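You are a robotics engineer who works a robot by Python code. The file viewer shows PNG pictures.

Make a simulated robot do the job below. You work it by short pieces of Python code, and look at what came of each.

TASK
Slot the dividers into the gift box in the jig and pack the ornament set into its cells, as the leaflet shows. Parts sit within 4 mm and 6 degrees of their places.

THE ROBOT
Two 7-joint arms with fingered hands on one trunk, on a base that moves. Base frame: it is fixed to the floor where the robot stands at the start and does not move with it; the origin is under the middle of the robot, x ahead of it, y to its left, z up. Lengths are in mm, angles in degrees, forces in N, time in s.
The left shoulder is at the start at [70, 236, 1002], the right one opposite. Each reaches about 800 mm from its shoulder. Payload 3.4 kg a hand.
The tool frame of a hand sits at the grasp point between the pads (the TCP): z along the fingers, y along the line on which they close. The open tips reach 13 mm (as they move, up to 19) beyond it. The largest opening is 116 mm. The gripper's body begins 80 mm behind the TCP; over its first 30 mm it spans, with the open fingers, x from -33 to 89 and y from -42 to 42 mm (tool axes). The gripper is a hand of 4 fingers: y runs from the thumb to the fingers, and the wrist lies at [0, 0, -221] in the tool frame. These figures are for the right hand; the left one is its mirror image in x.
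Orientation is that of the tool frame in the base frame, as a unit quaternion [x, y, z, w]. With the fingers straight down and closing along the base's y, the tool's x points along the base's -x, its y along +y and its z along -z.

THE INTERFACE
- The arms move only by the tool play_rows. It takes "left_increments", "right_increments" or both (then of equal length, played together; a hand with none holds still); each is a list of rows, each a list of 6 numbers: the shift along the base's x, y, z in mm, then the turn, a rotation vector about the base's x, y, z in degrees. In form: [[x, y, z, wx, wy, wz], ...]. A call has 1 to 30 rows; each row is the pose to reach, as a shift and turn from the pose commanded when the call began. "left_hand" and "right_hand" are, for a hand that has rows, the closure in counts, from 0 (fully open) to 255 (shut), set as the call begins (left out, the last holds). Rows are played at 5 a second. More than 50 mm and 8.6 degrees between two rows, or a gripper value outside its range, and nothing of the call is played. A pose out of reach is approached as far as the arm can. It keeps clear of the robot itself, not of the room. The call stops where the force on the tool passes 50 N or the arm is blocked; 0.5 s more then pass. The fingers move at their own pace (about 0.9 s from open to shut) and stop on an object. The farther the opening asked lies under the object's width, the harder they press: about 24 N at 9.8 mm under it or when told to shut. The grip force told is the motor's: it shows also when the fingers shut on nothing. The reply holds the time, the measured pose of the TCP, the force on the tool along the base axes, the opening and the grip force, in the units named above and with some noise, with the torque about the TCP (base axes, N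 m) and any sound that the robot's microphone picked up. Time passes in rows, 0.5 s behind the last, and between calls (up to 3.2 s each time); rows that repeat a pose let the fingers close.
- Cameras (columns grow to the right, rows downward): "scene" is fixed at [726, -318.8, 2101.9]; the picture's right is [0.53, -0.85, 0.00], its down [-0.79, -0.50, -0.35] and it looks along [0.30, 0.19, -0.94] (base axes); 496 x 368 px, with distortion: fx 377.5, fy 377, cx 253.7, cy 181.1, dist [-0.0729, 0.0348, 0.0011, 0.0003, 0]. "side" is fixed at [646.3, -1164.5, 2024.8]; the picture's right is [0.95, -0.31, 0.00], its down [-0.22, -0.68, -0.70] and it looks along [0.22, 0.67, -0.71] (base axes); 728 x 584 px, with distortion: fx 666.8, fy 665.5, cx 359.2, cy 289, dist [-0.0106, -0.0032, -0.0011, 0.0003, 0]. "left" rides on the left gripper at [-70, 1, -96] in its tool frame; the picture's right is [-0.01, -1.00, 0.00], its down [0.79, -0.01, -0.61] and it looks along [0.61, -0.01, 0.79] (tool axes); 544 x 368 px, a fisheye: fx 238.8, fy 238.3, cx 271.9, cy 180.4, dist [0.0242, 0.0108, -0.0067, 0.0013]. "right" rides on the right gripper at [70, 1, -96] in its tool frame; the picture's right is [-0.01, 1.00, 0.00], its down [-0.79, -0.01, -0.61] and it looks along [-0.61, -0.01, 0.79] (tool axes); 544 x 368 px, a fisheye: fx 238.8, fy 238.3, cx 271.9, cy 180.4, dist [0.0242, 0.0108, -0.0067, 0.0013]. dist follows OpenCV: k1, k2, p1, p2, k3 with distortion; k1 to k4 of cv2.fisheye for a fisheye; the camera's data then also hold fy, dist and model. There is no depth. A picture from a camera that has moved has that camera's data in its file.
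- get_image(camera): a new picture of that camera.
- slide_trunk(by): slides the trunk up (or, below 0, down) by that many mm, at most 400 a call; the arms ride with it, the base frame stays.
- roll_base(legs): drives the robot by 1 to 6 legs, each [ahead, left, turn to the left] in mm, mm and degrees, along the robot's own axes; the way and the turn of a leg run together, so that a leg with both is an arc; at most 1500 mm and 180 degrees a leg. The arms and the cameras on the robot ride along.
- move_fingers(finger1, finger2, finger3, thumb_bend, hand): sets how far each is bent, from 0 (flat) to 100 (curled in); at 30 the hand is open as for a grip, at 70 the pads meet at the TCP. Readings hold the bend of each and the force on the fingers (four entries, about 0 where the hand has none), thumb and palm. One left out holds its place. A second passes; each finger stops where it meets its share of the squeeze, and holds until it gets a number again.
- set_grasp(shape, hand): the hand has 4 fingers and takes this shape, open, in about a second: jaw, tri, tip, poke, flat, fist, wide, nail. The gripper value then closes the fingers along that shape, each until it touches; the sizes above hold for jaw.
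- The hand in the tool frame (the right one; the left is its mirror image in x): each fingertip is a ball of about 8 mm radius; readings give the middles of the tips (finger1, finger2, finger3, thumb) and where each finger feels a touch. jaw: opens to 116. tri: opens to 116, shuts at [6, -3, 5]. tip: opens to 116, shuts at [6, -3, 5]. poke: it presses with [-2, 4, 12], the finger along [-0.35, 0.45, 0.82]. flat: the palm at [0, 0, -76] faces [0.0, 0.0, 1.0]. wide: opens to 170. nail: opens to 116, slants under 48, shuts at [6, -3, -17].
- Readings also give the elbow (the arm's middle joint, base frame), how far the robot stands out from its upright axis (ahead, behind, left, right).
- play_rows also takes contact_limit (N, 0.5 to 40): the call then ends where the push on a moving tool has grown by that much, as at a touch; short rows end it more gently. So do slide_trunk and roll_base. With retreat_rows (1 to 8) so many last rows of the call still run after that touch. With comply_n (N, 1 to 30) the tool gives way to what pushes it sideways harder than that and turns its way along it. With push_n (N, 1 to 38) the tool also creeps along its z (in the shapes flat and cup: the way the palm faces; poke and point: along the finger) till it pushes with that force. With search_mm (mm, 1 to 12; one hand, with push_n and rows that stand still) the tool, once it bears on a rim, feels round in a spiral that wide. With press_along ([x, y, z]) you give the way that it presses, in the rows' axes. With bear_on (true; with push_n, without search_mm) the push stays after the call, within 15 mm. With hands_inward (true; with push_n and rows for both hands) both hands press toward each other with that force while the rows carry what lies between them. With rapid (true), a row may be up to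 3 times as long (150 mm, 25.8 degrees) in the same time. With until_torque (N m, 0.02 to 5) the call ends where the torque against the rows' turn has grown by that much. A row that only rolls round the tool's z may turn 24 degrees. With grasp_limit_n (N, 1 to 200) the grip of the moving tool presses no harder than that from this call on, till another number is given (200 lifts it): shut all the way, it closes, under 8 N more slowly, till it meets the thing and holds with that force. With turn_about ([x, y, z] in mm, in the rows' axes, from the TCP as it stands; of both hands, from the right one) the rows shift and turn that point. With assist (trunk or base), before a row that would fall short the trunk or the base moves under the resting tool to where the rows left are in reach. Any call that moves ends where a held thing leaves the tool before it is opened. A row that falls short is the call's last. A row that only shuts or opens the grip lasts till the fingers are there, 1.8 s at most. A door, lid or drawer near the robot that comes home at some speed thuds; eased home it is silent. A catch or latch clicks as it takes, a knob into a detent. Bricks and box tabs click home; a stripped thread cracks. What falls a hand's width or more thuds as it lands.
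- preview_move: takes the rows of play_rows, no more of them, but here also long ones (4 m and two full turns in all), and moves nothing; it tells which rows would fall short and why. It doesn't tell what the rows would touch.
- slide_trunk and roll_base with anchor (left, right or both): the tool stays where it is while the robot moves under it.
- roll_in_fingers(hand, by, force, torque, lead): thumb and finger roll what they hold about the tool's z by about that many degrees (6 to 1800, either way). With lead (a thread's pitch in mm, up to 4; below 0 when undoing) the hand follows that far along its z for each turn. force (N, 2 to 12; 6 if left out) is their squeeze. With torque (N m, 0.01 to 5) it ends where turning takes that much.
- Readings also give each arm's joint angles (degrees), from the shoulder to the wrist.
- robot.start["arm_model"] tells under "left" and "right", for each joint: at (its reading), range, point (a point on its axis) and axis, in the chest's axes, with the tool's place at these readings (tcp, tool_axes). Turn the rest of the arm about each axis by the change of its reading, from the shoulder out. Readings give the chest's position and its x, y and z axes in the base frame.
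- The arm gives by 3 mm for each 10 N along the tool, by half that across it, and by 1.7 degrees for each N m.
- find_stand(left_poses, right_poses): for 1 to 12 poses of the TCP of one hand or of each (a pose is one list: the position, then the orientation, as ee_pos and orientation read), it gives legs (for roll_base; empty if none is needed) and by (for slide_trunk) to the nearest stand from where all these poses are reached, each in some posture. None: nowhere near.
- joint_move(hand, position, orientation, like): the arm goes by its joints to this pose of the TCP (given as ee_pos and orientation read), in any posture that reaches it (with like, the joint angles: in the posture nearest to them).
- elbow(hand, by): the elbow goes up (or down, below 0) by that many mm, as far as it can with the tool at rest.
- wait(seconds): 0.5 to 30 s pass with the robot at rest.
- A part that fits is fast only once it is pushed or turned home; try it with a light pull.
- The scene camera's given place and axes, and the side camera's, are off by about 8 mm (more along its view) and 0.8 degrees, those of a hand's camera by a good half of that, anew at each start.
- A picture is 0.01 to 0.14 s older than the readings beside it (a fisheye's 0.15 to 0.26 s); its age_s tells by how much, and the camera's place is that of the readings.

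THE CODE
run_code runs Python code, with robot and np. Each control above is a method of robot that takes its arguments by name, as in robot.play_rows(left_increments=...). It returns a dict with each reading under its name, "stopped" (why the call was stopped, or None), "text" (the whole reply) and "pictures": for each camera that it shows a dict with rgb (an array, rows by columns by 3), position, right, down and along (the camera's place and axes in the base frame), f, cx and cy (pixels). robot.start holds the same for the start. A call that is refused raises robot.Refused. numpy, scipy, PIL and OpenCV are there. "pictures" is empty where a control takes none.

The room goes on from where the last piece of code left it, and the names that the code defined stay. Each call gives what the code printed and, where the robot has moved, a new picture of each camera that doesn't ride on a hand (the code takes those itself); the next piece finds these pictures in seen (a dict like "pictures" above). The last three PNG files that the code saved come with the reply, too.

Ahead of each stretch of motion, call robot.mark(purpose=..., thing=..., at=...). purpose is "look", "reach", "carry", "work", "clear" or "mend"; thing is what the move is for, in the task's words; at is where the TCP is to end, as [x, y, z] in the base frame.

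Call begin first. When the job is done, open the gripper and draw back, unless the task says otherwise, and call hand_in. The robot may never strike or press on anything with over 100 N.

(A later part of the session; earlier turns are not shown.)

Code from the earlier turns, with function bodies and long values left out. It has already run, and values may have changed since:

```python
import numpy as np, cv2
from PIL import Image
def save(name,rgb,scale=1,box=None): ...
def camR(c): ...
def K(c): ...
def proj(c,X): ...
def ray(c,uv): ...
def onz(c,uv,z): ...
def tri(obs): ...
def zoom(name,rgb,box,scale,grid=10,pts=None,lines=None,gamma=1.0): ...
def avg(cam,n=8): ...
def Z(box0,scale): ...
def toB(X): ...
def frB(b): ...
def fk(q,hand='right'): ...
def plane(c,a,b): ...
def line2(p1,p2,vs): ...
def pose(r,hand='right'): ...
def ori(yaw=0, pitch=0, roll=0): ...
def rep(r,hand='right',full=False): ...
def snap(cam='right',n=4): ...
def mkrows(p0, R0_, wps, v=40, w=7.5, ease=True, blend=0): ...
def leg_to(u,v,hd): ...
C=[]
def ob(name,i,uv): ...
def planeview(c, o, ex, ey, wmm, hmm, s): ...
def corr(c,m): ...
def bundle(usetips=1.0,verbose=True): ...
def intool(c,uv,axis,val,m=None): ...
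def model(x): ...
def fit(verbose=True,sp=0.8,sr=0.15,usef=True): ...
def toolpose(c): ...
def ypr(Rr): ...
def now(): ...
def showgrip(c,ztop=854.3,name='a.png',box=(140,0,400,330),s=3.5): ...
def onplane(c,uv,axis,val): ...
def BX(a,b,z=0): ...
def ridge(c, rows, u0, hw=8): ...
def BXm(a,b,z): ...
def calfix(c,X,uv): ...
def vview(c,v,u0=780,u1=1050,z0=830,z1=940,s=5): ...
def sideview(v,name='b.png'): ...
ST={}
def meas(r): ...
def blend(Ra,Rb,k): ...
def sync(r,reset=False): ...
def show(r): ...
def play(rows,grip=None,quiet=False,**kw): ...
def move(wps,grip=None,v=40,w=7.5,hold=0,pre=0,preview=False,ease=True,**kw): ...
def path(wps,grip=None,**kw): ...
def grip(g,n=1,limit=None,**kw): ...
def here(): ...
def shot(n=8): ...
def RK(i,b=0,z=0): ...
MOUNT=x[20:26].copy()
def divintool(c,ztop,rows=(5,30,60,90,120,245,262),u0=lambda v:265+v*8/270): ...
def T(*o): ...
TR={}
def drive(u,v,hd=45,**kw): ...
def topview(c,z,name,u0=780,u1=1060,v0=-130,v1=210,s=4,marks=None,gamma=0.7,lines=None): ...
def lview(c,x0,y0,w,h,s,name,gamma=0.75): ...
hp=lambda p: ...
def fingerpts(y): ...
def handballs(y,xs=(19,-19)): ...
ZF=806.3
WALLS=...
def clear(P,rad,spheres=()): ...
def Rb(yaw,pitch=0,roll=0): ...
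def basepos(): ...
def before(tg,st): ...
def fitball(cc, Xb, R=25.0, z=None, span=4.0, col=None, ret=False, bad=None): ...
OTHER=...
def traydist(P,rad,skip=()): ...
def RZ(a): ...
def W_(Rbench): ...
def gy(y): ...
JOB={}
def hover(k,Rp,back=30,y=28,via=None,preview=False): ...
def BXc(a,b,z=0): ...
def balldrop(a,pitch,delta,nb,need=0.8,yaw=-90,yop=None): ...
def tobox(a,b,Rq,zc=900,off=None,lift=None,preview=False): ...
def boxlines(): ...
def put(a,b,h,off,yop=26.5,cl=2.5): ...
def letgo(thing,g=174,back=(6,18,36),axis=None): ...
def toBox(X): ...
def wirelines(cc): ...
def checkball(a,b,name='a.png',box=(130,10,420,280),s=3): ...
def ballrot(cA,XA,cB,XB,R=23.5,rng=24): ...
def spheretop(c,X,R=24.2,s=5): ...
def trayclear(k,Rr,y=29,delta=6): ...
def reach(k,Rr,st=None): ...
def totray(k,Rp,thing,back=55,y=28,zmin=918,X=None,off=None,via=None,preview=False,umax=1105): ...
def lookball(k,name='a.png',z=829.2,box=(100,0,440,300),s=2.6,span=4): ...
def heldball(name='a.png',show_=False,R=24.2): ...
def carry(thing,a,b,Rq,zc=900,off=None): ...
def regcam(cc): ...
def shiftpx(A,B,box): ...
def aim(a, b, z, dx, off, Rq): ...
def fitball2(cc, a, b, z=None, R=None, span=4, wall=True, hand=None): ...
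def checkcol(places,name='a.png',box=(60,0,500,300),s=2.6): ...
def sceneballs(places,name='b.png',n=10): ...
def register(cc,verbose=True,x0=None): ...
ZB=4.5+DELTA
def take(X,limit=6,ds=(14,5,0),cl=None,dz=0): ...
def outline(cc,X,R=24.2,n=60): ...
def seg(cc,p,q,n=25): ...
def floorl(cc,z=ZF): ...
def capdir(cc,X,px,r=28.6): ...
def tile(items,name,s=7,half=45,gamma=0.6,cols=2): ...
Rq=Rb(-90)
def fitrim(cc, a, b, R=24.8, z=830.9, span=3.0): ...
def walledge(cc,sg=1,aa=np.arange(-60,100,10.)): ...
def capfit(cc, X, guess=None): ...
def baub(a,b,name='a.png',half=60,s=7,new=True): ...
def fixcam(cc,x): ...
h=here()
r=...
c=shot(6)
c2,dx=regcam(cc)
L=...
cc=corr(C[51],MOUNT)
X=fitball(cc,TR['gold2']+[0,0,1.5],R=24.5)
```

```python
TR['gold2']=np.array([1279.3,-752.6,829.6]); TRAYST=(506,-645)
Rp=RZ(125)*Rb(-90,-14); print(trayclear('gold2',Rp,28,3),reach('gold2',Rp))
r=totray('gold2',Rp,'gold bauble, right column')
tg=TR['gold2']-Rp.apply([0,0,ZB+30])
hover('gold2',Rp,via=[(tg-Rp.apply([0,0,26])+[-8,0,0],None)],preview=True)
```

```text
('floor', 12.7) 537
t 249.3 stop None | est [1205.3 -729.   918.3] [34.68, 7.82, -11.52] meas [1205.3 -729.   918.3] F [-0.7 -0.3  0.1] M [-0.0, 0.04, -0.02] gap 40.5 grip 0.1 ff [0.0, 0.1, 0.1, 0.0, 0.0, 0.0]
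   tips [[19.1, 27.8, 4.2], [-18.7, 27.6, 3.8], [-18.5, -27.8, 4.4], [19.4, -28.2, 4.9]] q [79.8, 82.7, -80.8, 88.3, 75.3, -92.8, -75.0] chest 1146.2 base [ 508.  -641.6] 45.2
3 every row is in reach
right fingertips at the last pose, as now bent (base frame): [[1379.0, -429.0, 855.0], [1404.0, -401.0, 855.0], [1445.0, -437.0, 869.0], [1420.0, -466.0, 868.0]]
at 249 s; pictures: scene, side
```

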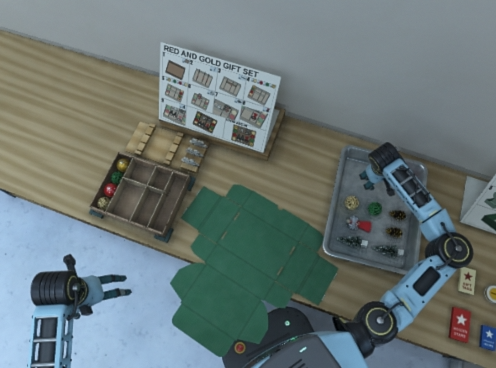

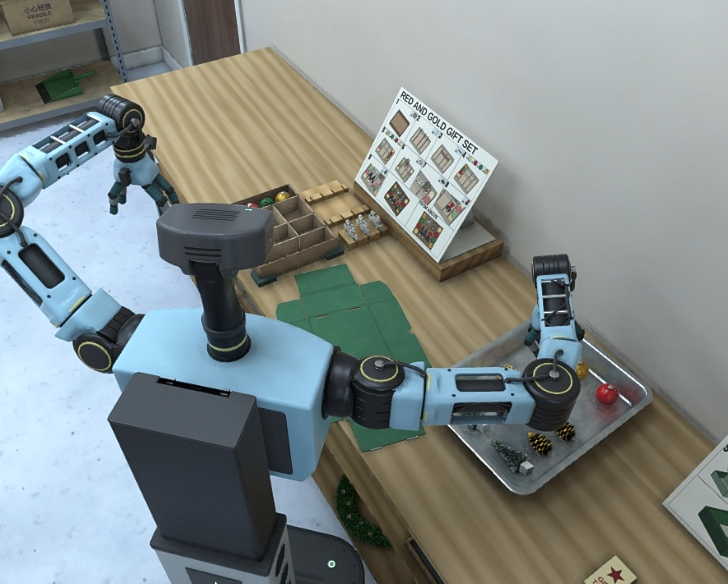

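```python
r=hover('gold2',Rp,via=[(tg-Rp.apply([0,0,26])+[-8,0,0],None)])
```

```text
t 250.4 stop None | est [1272.8 -746.3  865.3] [34.03, 8.01, -11.65] meas [1272.4 -746.6  865.1] F [-0.9 -0.2  0. ] M [-0.01, -0.04, 0.0] gap 40.5 grip 0.1 ff [0.0, 0.0, 0.1, 0.1, 0.0, 0.0]
   tips [[19.1, 27.8, 4.2], [-18.7, 27.6, 3.8], [-18.5, -27.8, 4.4], [19.4, -28.2, 4.9]] q [74.9, 71.8, -81.6, 63.2, 74.2, -83.0, -86.7] chest 1147.7 base [ 508.  -641.6] 45.2
at 250 s; pictures: scene, side
```

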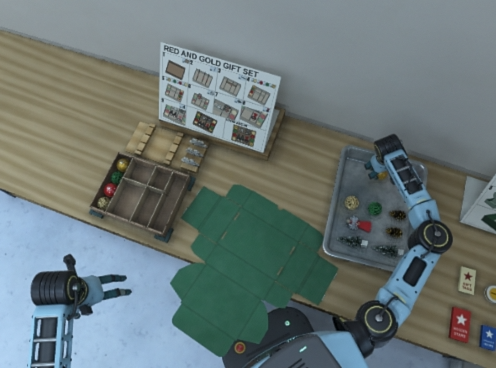

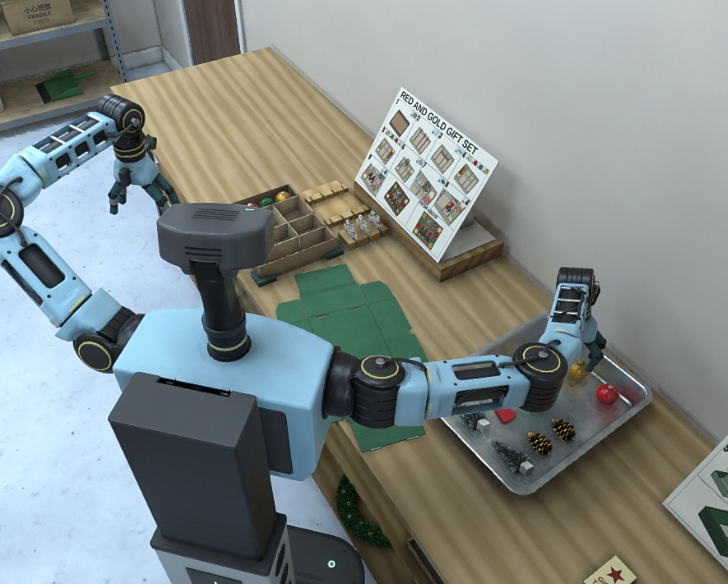

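```python
X=lookball('gold2',z=829.8)
cc=corr(C[-1],MOUNT); X=fitball(cc,X,R=24.6); px=capfit(cc,X); capdir(cc,X,px,28.8)
X2=fitball(cc,TR['red1'],z=829.8)
M=Image.new('RGB',(840,420)); M.paste(Image.fromarray(spheretop(cc,X,s=8)),(0,0)); M.paste(Image.fromarray(spheretop(cc,X2,s=8)),(420,0)); M.save('b.png')
```

```text
shot 69
   ball [1279.3 -752.8  829.8] R 24.4 inliers 79 of 84
   shift [ 0.  -0.2  0.2] in tool [-1.6 -0.2 36.6]
   ball [1280.1 -752.7  828.8] R 24.6 inliers 77 of 84
   cap tilt toward u -1.5, toward v -0.1
   ball [1286.5 -838.4  829.8] R 24.1 inliers 81 of 88
at 250 s; pictures: a.png, b.png
```

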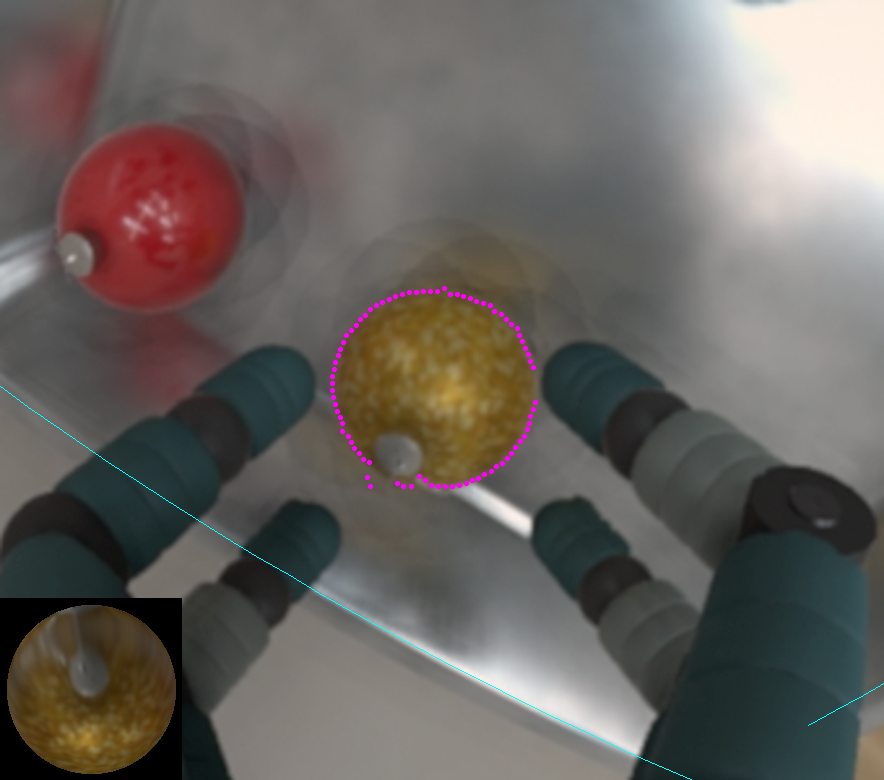

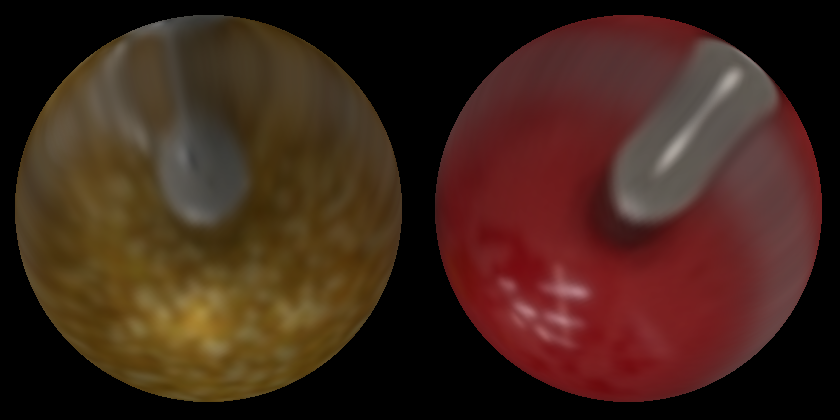

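```python
r=take([1279.7,-752.7,829.4],cl=4)
```

```text
t 253.2 stop None | est [1279.7 -751.4  837.5] [34.03, 8.08, -11.65] meas [1279.8 -751.6  837.7] F [-0.4  0.7  0.3] M [-0.03, -0.02, 0.03] gap 32.5 grip 5.7 ff [4.6, 4.6, 4.3, 0.0, 4.6, 0.0]
   tips [[19.5, 24.4, 4.6], [-19.0, 24.1, 3.9], [-19.0, -23.7, 3.3], [19.4, -24.2, 4.3]] q [71.8, 69.4, -82.0, 58.3, 74.9, -78.7, -88.4] chest 1147.7 base [ 508.  -641.6] 45.2
   front 24.3 rear 23.9  x off 0.3  y off 0.2  touch below tips 1.3
at 253 s; pictures: scene, side
```

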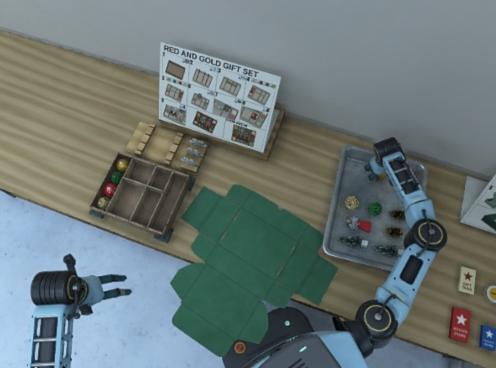

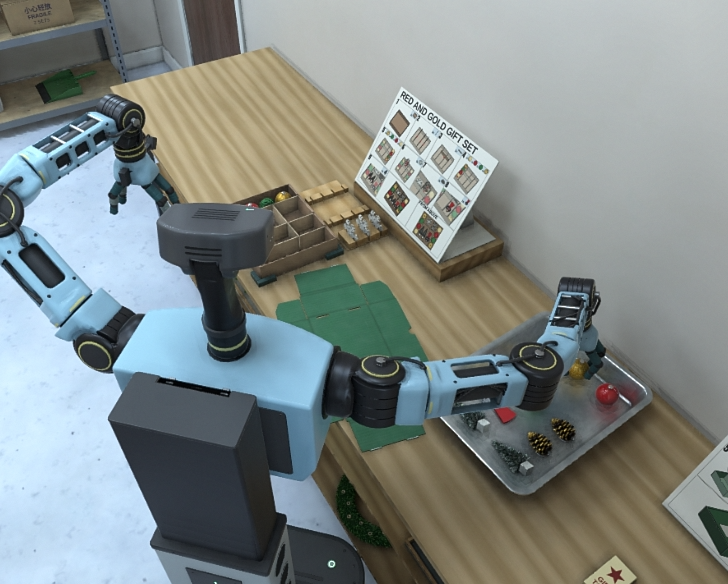

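```python
Rq=Rb(-90,-21); h=here(); ax=Rp.apply([0,0,1]); off=np.array([0.2,0.2,7.5])
tobox(-79,-112.6,Rq,zc=905,off=off,lift=[(h-ax*7,None),(h-ax*28,None)],preview=True)
```

```text
21 every row is in reach
right fingertips at the last pose, as now bent (base frame): [[1089.0, -394.0, 900.0], [1098.0, -431.0, 900.0], [1054.0, -442.0, 917.0], [1045.0, -405.0, 916.0]]
at 253 s; pictures: scene, side
```

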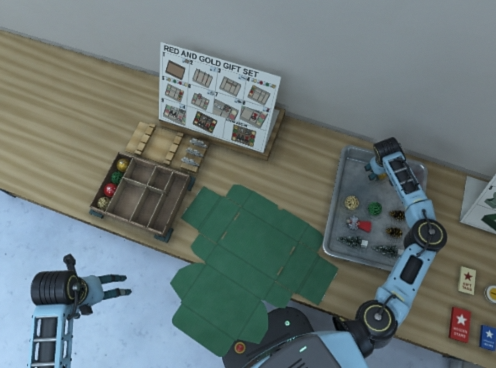

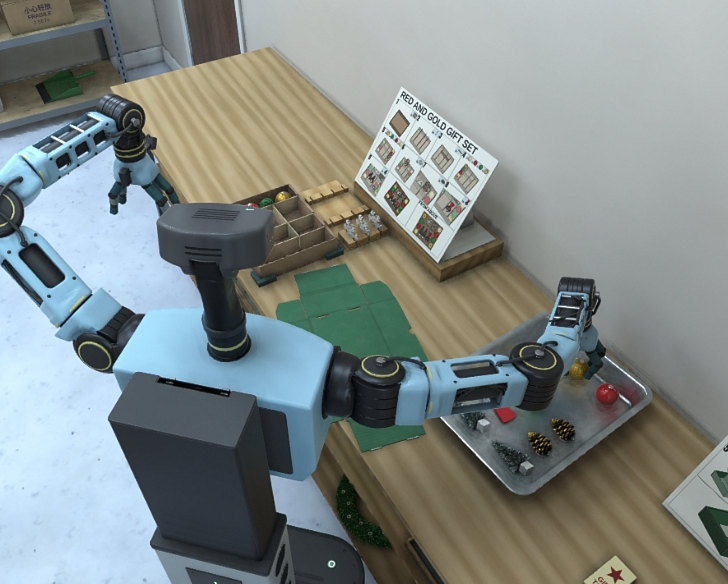

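```python
r=carry('gold bauble, right column',-79,-112.6,Rq,zc=905,off=off)
tg=BXc(-79,-112.6,874)-Rq.apply(off)
r=move([(tg+[0,0,15],W_(Rq)),(tg,W_(Rq))],v=25)
```

```text
t 262.1 stop None | est [843.3 -62.  914.6] [-88.7, -21.09, -0.64] meas [843.3 -62.  914.6] F [-1.   0.7 -0.2] M [-0.0, -0.01, 0.02] gap 32.6 grip 4.9 ff [3.9, 4.0, 3.9, 0.0, 4.0, 0.0]
   tips [[19.5, 24.4, 4.6], [-19.4, 23.8, 4.6], [-19.0, -23.7, 3.3], [18.3, -23.2, 3.9]] q [72.2, 92.8, -77.5, 124.4, 108.1, -90.4, 75.8] chest 1146.6 base [402.3 -56.7] 46.1
t 263.2 stop None | est [839.6 -72.5 880.8] [-90.01, -20.86, -0.06] meas [839.5 -72.6 880.7] F [-0.1  0.3  0.2] M [0.04, 0.03, 0.01] gap 32.5 grip 4.5 ff [3.8, 3.9, 4.5, 0.0, 4.3, 0.0]
   tips [[18.2, 24.5, 4.9], [-19.3, 24.2, 4.2], [-19.0, -23.7, 3.3], [18.0, -23.5, 5.1]] q [68.4, 94.9, -80.6, 125.1, 104.7, -84.3, 74.0] chest 1146.6 base [402.3 -56.7] 46.1
at 263 s; pictures: scene, side
```

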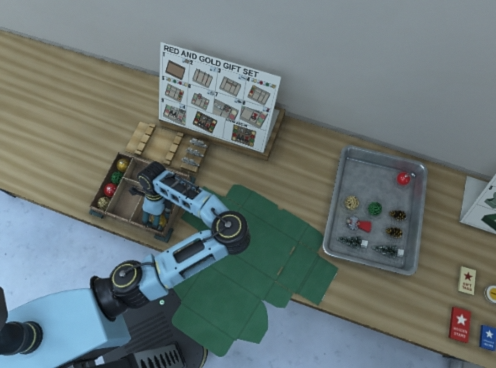

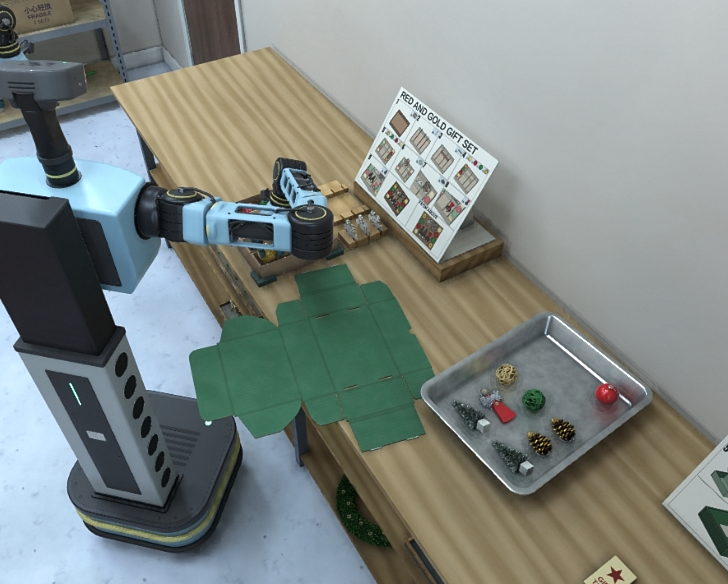

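```python
t=heldball('a.png',False,R=24.6)
c=C[-1]; cc=corr(c,MOUNT); c2,dx=regcam(cc)
X=toB(c['p']+c['R'].apply(t)); print('ball in box',toBox(X-[dx[0],dx[1],dx[3]]),'wall',walledge(c2,-1))
px=capfit(cc,X); n=capdir(cc,X,px,28.8)
zoom('a.png',c['rgb'],(205,120,325,240),7,grid=10,gamma=0.8,lines=[proj(cc,frB([X+[0,0,24],X+[0,0,29]])),outline(cc,X,24.6),px+np.array([[-2,0],[2,0]]),px+np.array([[0,-2],[0,2]])])
zoom('b.png',c['rgb'],(0,0,544,368),2,grid=0,gamma=0.8,lines=wirelines(c2))
```

```text
shot 70
   ball [836.7 -73.4 873.2] R 24.6 inliers 43 of 60
   held in tool [-0.9 -0.   8.2]
   register: da,db,dyaw,dz [0.67, 3.19, -0.12, 2.45] {'a-108': (24, 0.1), 'a29': (8, -0.0), 'b-81': (38, 0.0)}
ball in box [ -80.6 -117.1  870.7] wall [-2.4  1.2 -0.2  3.6 -0.8  2.2 -0.8 -2.  -1.2 -1.2 -0.4 -0.8  3.2 -0.8 -0.2  0. ]
   cap tilt toward u 4.6, toward v -3.3
at 263 s; pictures: a.png, b.png
```

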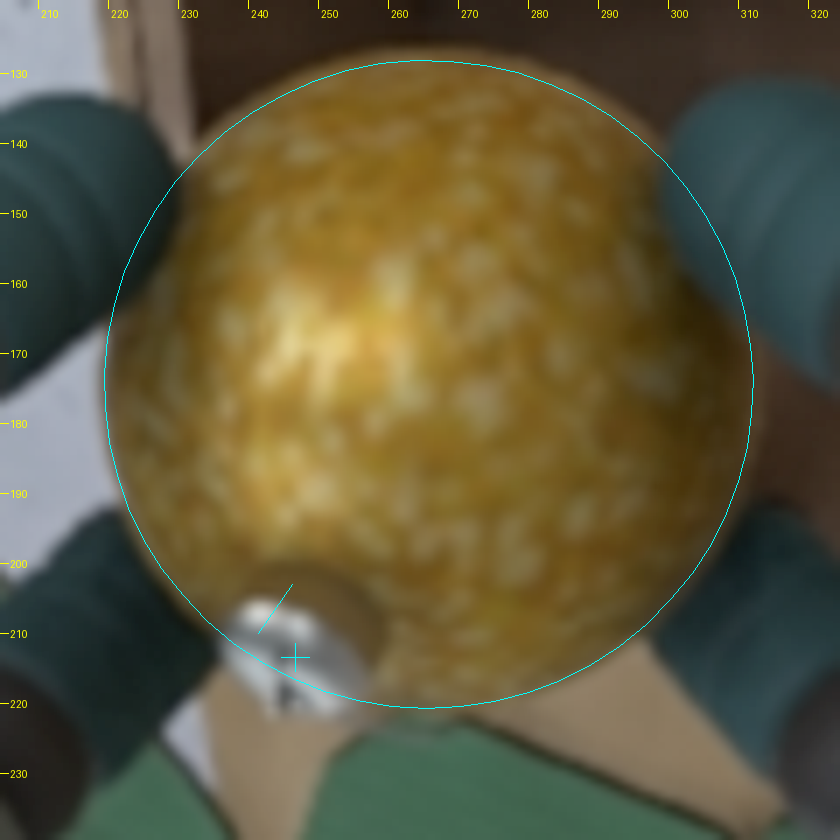

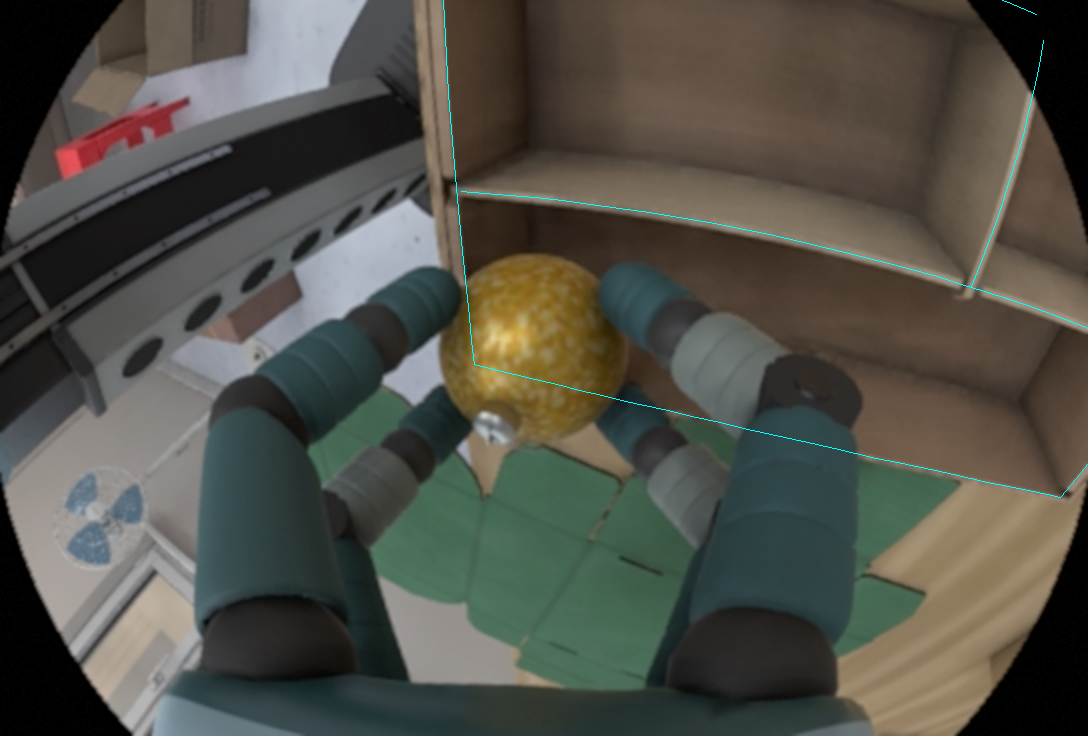

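```python
off=np.array([-0.7,0.1,8.0]); Rq=Rb(-90,-22.5,0.0); JOB['Rq']=Rq; Hh=handballs(27.0)
for h in np.arange(16,24,1.):
    P=np.array([-81.3,-113.0,ZF+24.6+h])+Rq.apply(Hh[:,:3]-off); print(h,round(clear(P,Hh[:,3]),1),end=' | ')
tg=aim(-81.3,-113.0,ZF+24.6+20,dx,off,Rq); print(tg,here())
r=path([(tg+[0.8,0,17],W_(Rb(-90,-21.7))),(tg+[0.3,0,9],W_(Rq)),(tg+[0,0,4],W_(Rq)),(tg,W_(Rq))],contact_limit=3)
```

```text
16.0 -2.8 | 17.0 -2.0 | 18.0 -1.1 | 19.0 -0.2 | 20.0 0.8 | 21.0 1.3 | 22.0 1.5 | 23.0 1.6 | [838.9 -68.4 859.6] [839.8 -72.4 880.9]
t 264.8 stop None | est [838.6 -68.2 858.9] [-89.95, -22.45, -0.15] meas [838.5 -68.1 858.5] F [-0.5  0.1  0. ] M [0.01, -0.03, -0.01] gap 32.3 grip 4.4 ff [4.0, 4.4, 4.6, 0.0, 4.5, 0.0]
   tips [[18.9, 24.4, 4.5], [-19.3, 24.2, 4.2], [-19.0, -23.7, 3.3], [18.0, -23.5, 5.1]] q [66.0, 92.3, -82.4, 122.4, 103.8, -81.7, 73.0] chest 1146.6 base [402.3 -56.7] 46.1
at 265 s; pictures: scene, side
```

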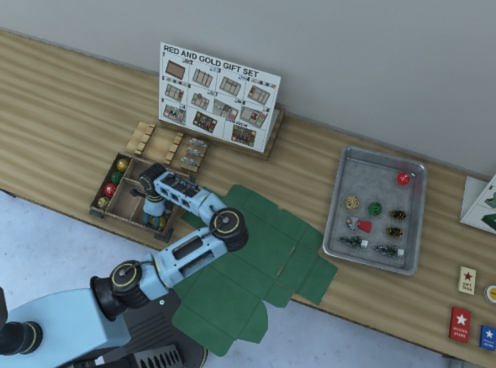

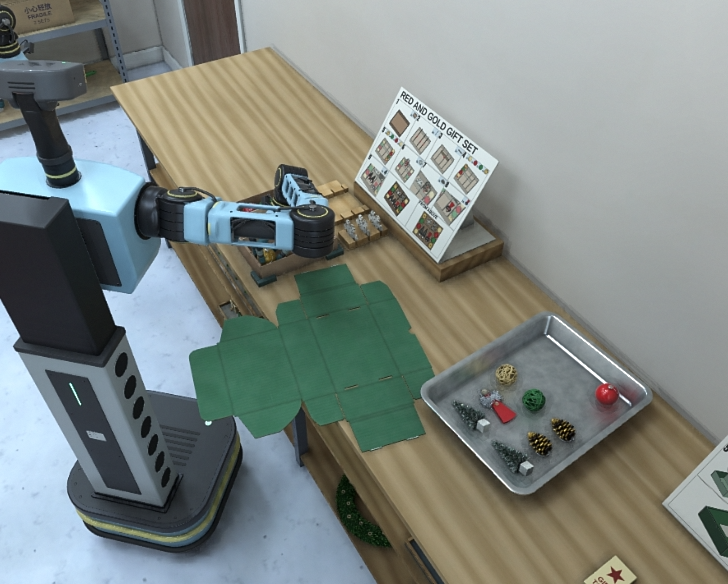

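```python
c=shot(6); cc=corr(c,MOUNT); c2,dx=regcam(cc)
X=toB(c['p']+c['R'].apply(off)); print('ball in box',toBox(X-[dx[0],dx[1],dx[3]]))
px=capfit(cc,X); capdir(cc,X,px,28.8)
zoom('b.png',c['rgb'],(130,30,530,300),3,grid=0,gamma=0.8,lines=wirelines(c2))
```

```text
shot 71
   register: da,db,dyaw,dz [0.76, 3.11, -0.0, 2.57] {'a-108': (23, 0.0), 'a29': (5, 0.0), 'b-81': (19, 0.0)}
ball in box [ -81.7 -112.5  848.9]
   cap tilt toward u 4.9, toward v -4.2
at 265 s; pictures: b.png
```

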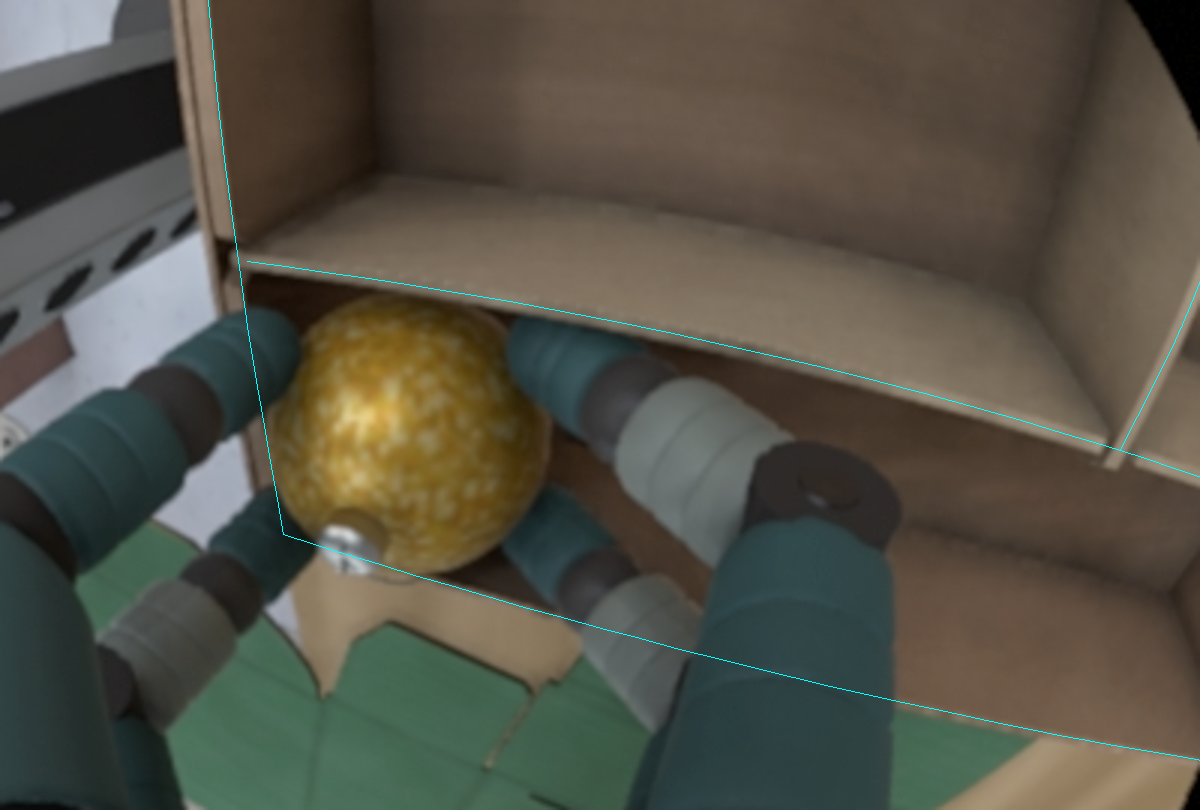

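```python
h=here()+[0.2,-0.4,0]
robot.mark(purpose='clear',thing='gold bauble, right column',at=frB(h+[8,0,42]).tolist())
r=path([(h,ST['cR'])]*3+[(h+[2,0,9],ST['cR']),(h+[5,0,24],W_(Rb(-90,-17))),(h+[8,0,35],W_(Rb(-90,-9))),(h+[8,0,40],W_(Rb(-90,-2)))],grip=162)
```

```text
t 268.1 stop None | est [847.1 -68.8 898.6] [-90.04, -2.09, 0.03] meas [847.2 -68.8 898.3] F [-0.2  0.5  0.3] M [0.0, 0.01, 0.0] gap 42.3 grip 0.1 ff [0.0, 0.0, 0.0, 0.0, 0.0, 0.0]
   tips [[19.3, 28.8, 5.4], [-19.1, 29.3, 3.8], [-18.9, -29.4, 3.8], [19.0, -29.5, 4.6]] q [69.2, 98.9, -76.3, 139.4, 88.8, -83.1, 87.0] chest 1146.6 base [402.3 -56.7] 46.1
at 268 s; pictures: scene, side
```

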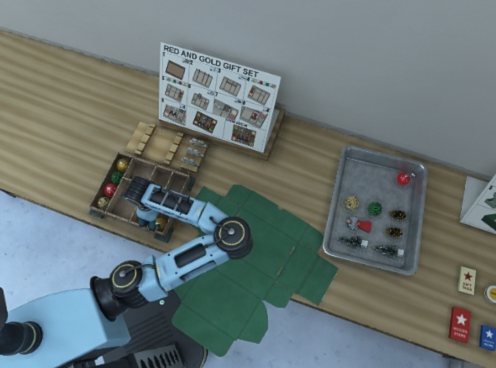

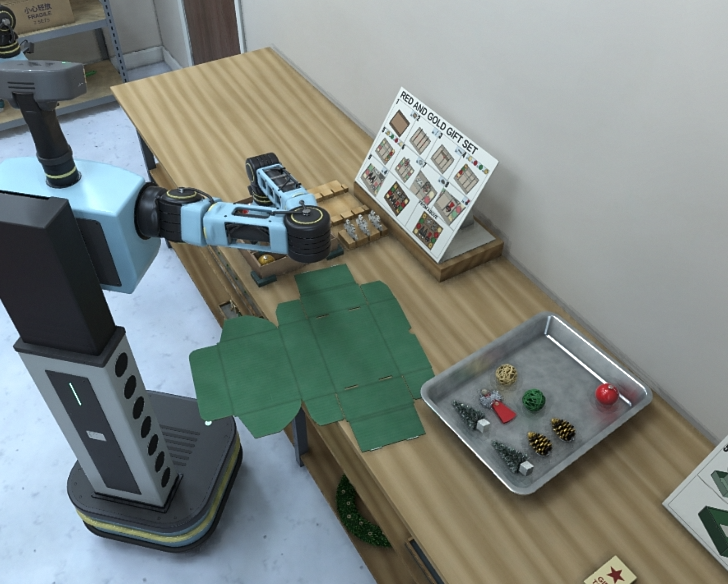

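```python
c2,dx=baub(-80,-112.5)
zoom('b.png',C[-1]['rgb'],(0,0,544,368),2,grid=0,gamma=0.8,lines=wirelines(c2))
```

```text
shot 72
   register: da,db,dyaw,dz [0.81, 1.73, -0.12, 1.36] {'a-108': (26, -0.0), 'a29': (14, -0.2), 'a108': (26, 0.0), 'b-81': (49, -0.0), 'b-14': (6, -0.1)}
tcp in box [ -70.3 -111.   897.2] wall -0.6
   rim: in box [ -83.2 -110.4] R 24.6 inliers 77 of 83
   cap tilt toward u -4.8, toward v -7.3
at 268 s; pictures: a.png, b.png
```

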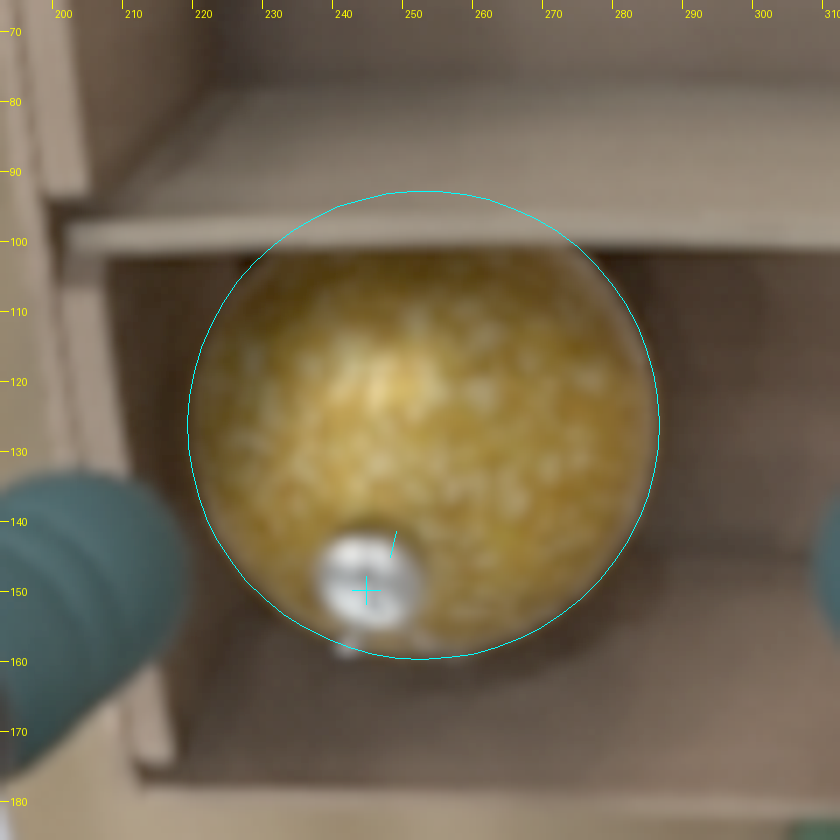

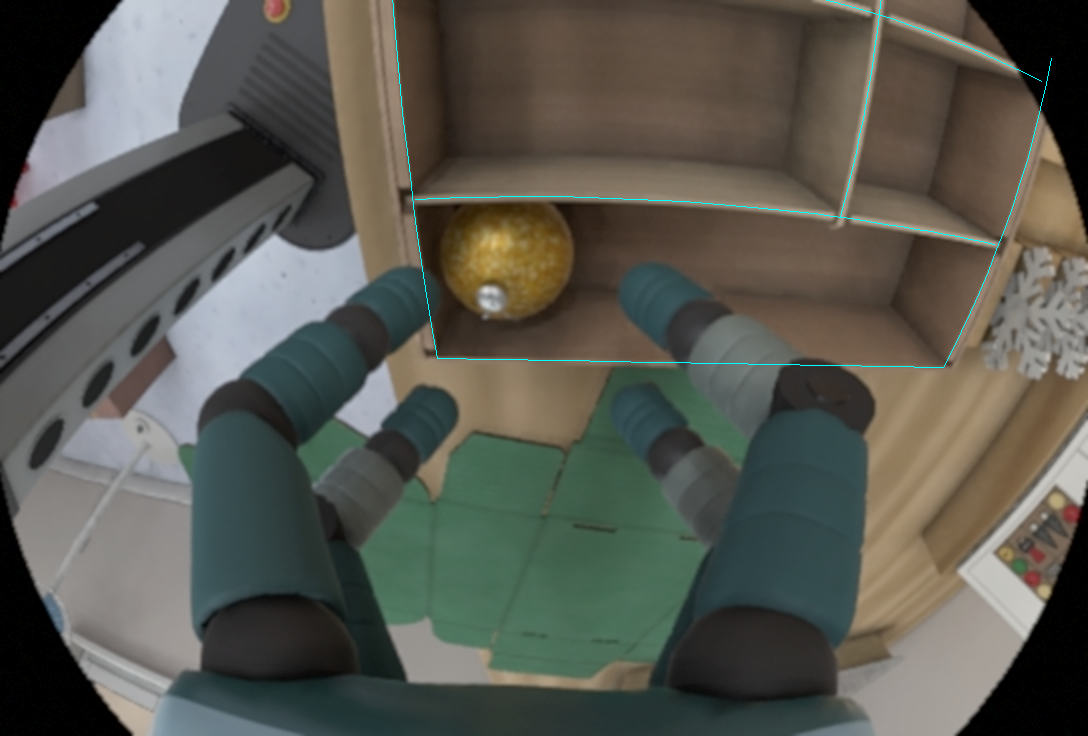

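```python
for yw in (-120,-105,-90,-75,-60,-45,-30,0):
    print(yw,trayclear('green2',Rb(yw),28,3),reach('green2',Rb(yw)),end=' | ')
print(); print(OTHER)
```

```text
-120 ('floor', 19.2) 427 | -105 ('floor', 19.2) 427 | -90 ('floor', 19.2) 427 | -75 ('floor', 19.2) 427 | -60 ('floor', 19.2) 427 | -45 ('floor', 19.2) 427 | -30 ('straw2', 13.7) 427 | 0 ('straw2', 14.7) 427 | 
{'cone1': [(1148, -852, 822, 18), (1146, -868, 820, 15), (1150, -835, 818, 13)], 'cone2': [(1082, -853, 822, 18), (1080, -868, 820, 15), (1084, -835, 818, 13)], 'angel': [(1068, -687, 816, 9), (1078, -706, 816, 16), (1058, -706, 816, 14), (1090, -706, 816, 14), (1072, -745, 808, 6)], 'tree1': [(1003, -735, 827, 23), (1001, -710, 820, 15), (1005, -757, 826, 14)], 'tree2': [(1014, -860, 827, 23), (1012, -835, 820, 15), (1016, -882, 826, 14)]}
at 268 s; pictures: none, as the robot has not moved
```

```python
Rp=Rb(-90); TRAYST=(470,-640)
r=totray('green2',Rp,'green ball, right column')
r=hover('green2',Rp)
```

```text
t 273.8 stop None | est [1137.7 -771.2  916.7] [-90.72, -0.23, 0.12] meas [1137.7 -771.2  916.7] F [-0.1  0.1  0. ] M [0.02, -0.0, -0.02] gap 38.7 grip 0.0 ff [0.1, 0.0, 0.1, 0.0, 0.0, 0.0]
   tips [[18.8, 26.8, 4.5], [-18.8, 27.9, 4.7], [-19.3, -28.1, 5.1], [19.7, -28.0, 5.2]] q [71.4, 95.5, -74.4, 90.3, 91.9, -87.1, 41.1] chest 1147.4 base [ 469.6 -642.5] 45.2
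t 275.5 stop None | est [1140.3 -763.8  866.6] [-90.02, 0.1, 0.17] meas [1140.5 -763.8  866.6] F [-0.1 -0.5 -0.3] M [0.0, 0.0, 0.01] gap 38.7 grip 0.1 ff [0.1, 0.1, 0.0, 0.0, 0.0, 0.0]
   tips [[18.8, 26.8, 4.5], [-18.8, 27.9, 4.7], [-19.3, -28.1, 5.1], [19.7, -28.0, 5.2]] q [66.9, 93.1, -78.1, 88.8, 91.5, -78.6, 41.1] chest 1147.7 base [ 469.6 -642.5] 45.2
at 275 s; pictures: scene, side
```

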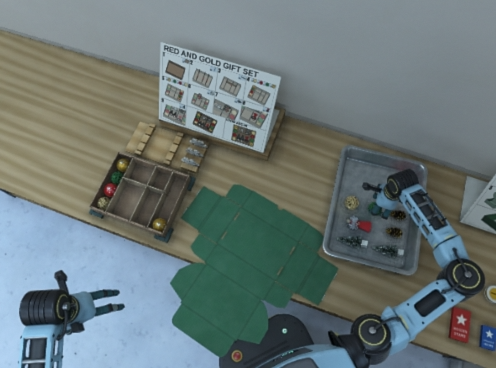

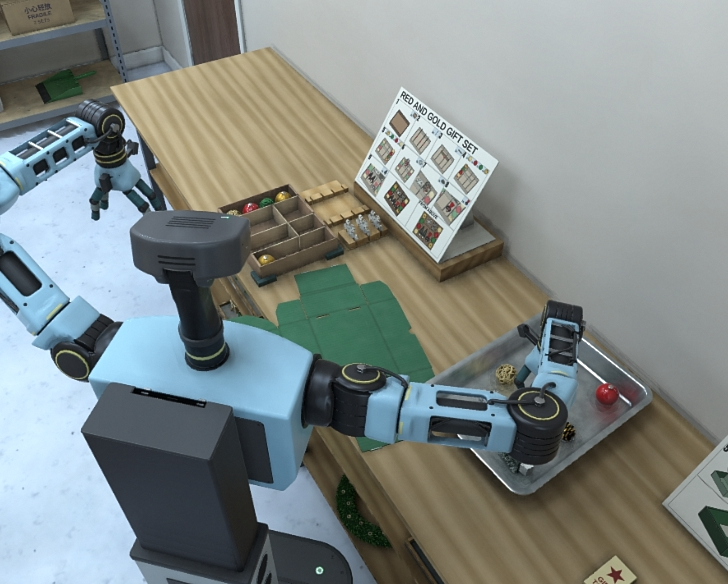

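```python
X=lookball('green2',z=829.4)
zoom('b.png',C[-1]['rgb'],(0,0,544,368),2.4,grid=0,gamma=0.8)
```

```text
shot 73
   ball [1139.  -763.   829.4] R 24.3 inliers 74 of 82
   shift [-0.6  0.8  0.2] in tool [ 0.8 -1.4 37.2]
at 275 s; pictures: a.png, b.png
```

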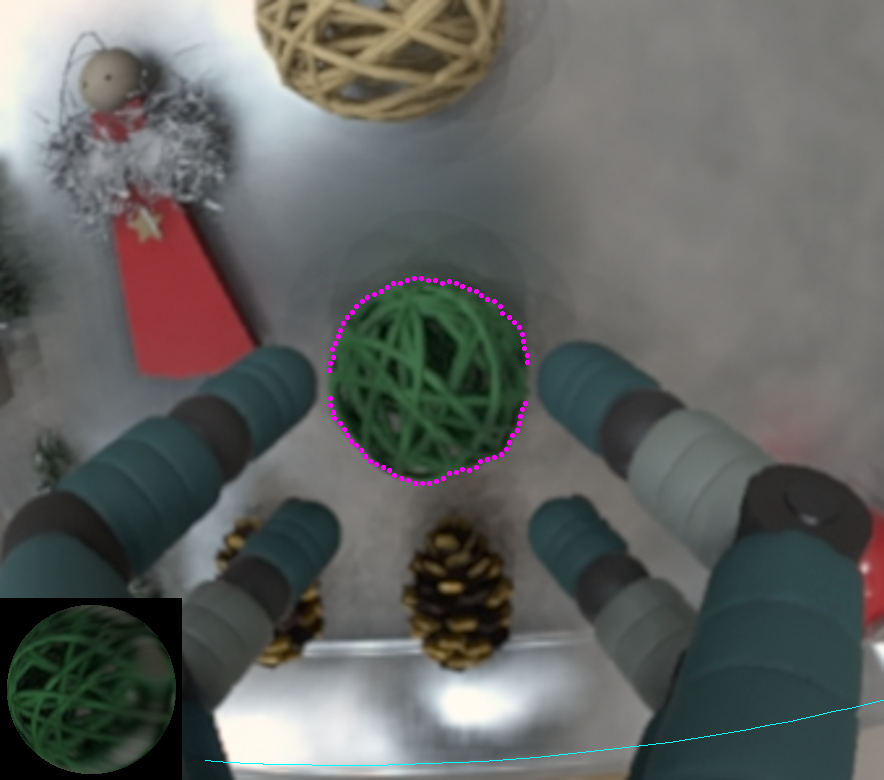

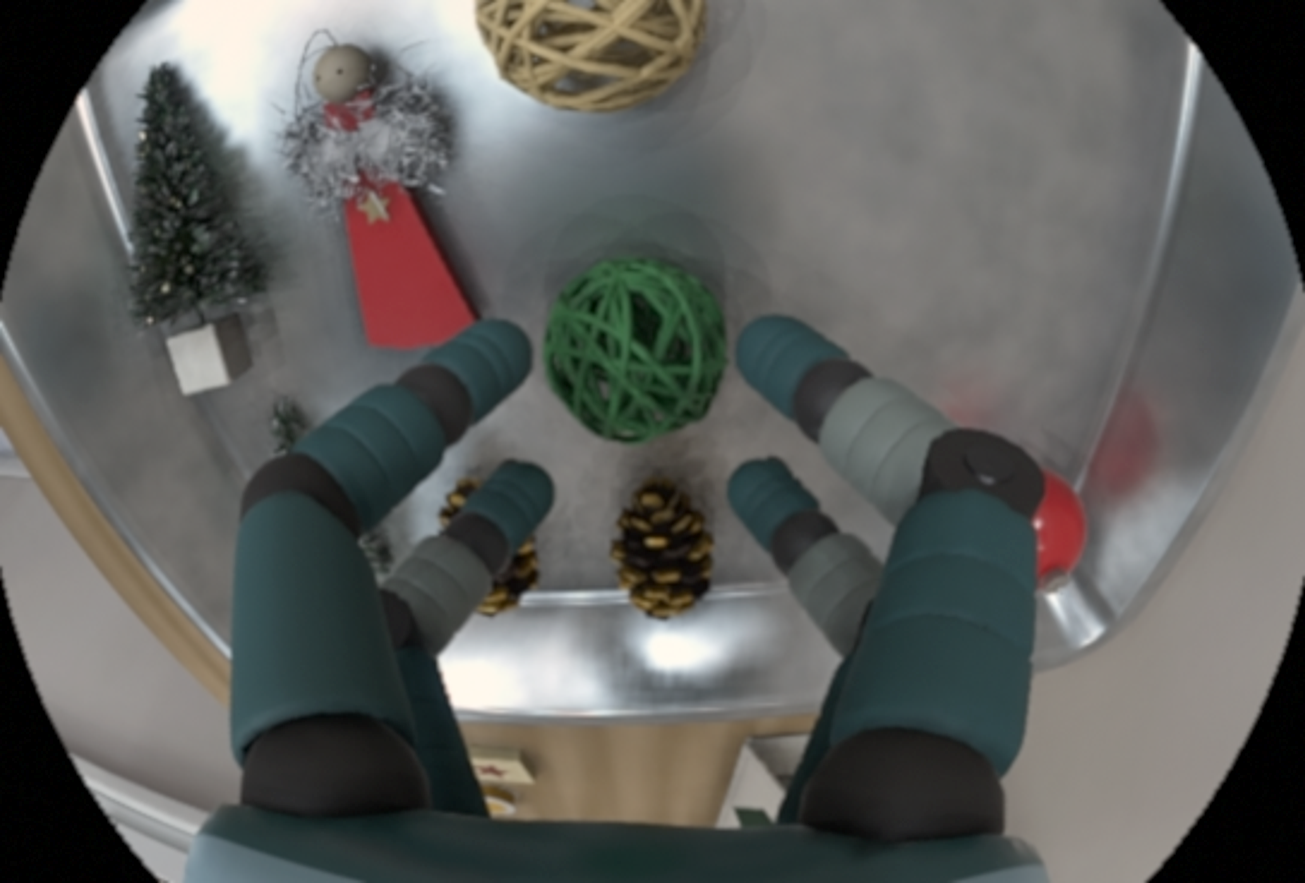

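```python
r=take(X,cl=4)
```

```text
t 278.4 stop None | est [1139.2 -763.   836.8] [-90.06, 0.06, 0.13] meas [1139.3 -762.9  836.7] F [-0.7  0.2  0. ] M [0.01, -0.03, 0.05] gap 30.0 grip 4.7 ff [4.8, 3.4, 4.8, 0.0, 2.6, 0.0]
   tips [[18.9, 22.8, 4.8], [-19.4, 22.2, 3.7], [-18.4, -22.8, 4.6], [19.6, -21.4, 4.7]] q [64.1, 91.7, -80.2, 87.5, 91.5, -73.7, 41.1] chest 1147.7 base [ 469.6 -642.5] 45.2
   front 22.1 rear 22.5  x off -0.2  y off 0.2  touch below tips 1.3
at 278 s; pictures: scene, side
```

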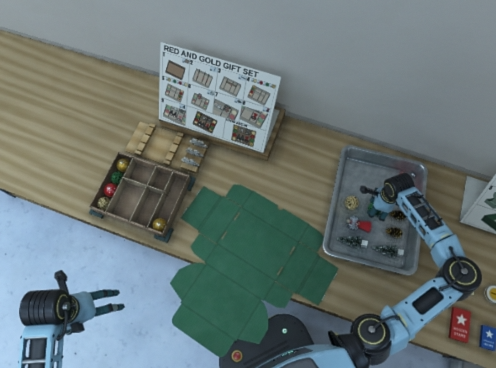

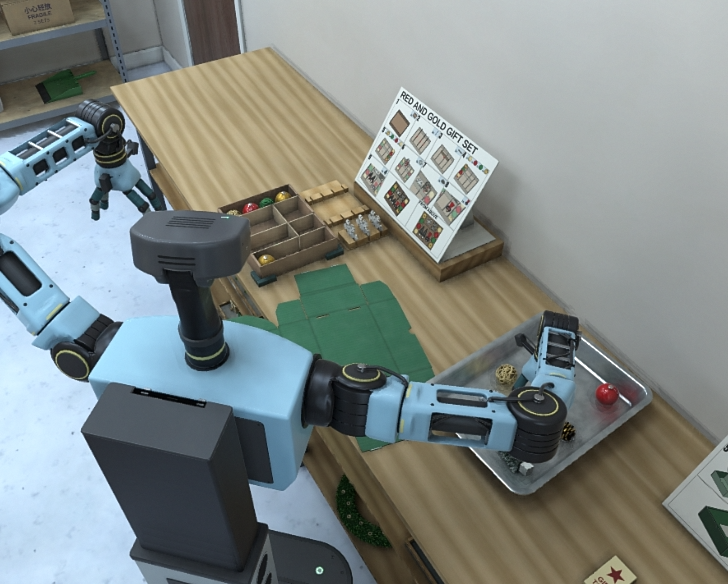

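```python
Rq=Rb(-90); off=np.array([-0.3,0.1,7.2])
r=carry('green ball, right column',-27.5,-112.6,Rq,zc=902,off=off)
tg=BXc(-27.5,-112.6,869)-Rq.apply(off)
r=move([(tg+[0,0,15],W_(Rq)),(tg,W_(Rq))],v=25)
```

```text
t 284.6 stop None | est [898.  -73.3 908.3] [-90.56, -0.1, -0.06] meas [898.  -73.3 908.3] F [-0.3  0.8  0.6] M [0.01, -0.01, -0.04] gap 29.2 grip 6.4 ff [6.2, 4.9, 5.8, 0.1, 5.5, 0.0]
   tips [[18.9, 22.8, 4.8], [-18.1, 20.9, 3.7], [-19.2, -21.9, 3.6], [19.6, -21.4, 4.7]] q [65.4, 96.8, -70.0, 132.6, 89.1, -84.8, 81.7] chest 1147.4 base [411.  -55.2] 44.7
t 285.5 stop None | est [888.  -71.8 878.2] [-90.08, -0.09, -0.02] meas [887.7 -71.8 878.7] F [-0.1  0.1  0.3] M [-0.01, -0.01, 0.02] gap 29.2 grip 5.7 ff [6.3, 4.7, 5.8, 0.1, 5.5, 0.0]
   tips [[18.9, 22.8, 4.8], [-18.1, 20.9, 3.7], [-19.2, -21.9, 3.6], [19.6, -21.4, 4.7]] q [61.8, 95.8, -73.0, 133.6, 84.3, -80.2, 83.6] chest 1147.0 base [411.  -55.2] 44.7
at 286 s; pictures: scene, side
```

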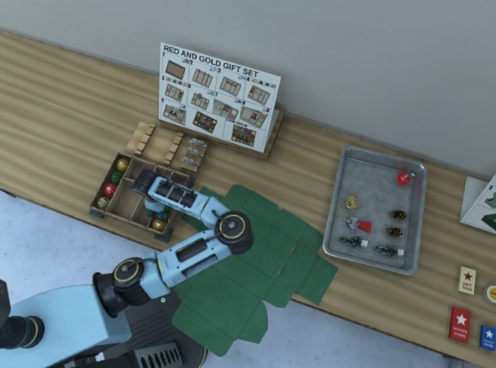

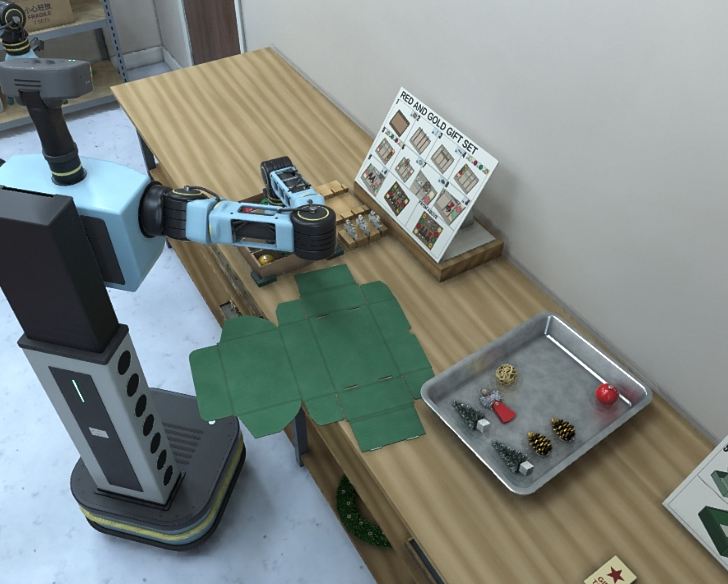

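```python
t=heldball('a.png',False,R=24.2)
c=C[-1]; cc=corr(c,MOUNT); c2,dx=regcam(cc)
X=toB(c['p']+c['R'].apply(t)); print('ball in box',toBox(X-[dx[0],dx[1],dx[3]]),'tcp',toBox(toB(c['p'])-[dx[0],dx[1],dx[3]]),'wall',walledge(c2,-1))
zoom('b.png',c['rgb'],(0,0,544,368),2.2,grid=0,gamma=0.8,lines=wirelines(c2)+[outline(c2,BXc(-83.2,-111,830.9),24.8)])
```

```text
shot 74
   ball [887.3 -70.1 870.1] R 24.2 inliers 51 of 57
   held in tool [ 1.8 -0.7  8. ]
   register: da,db,dyaw,dz [-0.05, 2.1, -0.04, -0.24] {'a-108': (28, -0.0), 'a29': (13, -0.1), 'a108': (31, 0.0), 'b-81': (43, 0.0)}
ball in box [ -29.3 -112.7  870.4] tcp [ -28.5 -114.4  878.4] wall [-3.  -3.8  1.  -0.4  4.  -0.6  0.   0.  -0.6  3.6  3.4  1.6 -1.   4.  -4.  -0.6]
at 286 s; pictures: b.png
```

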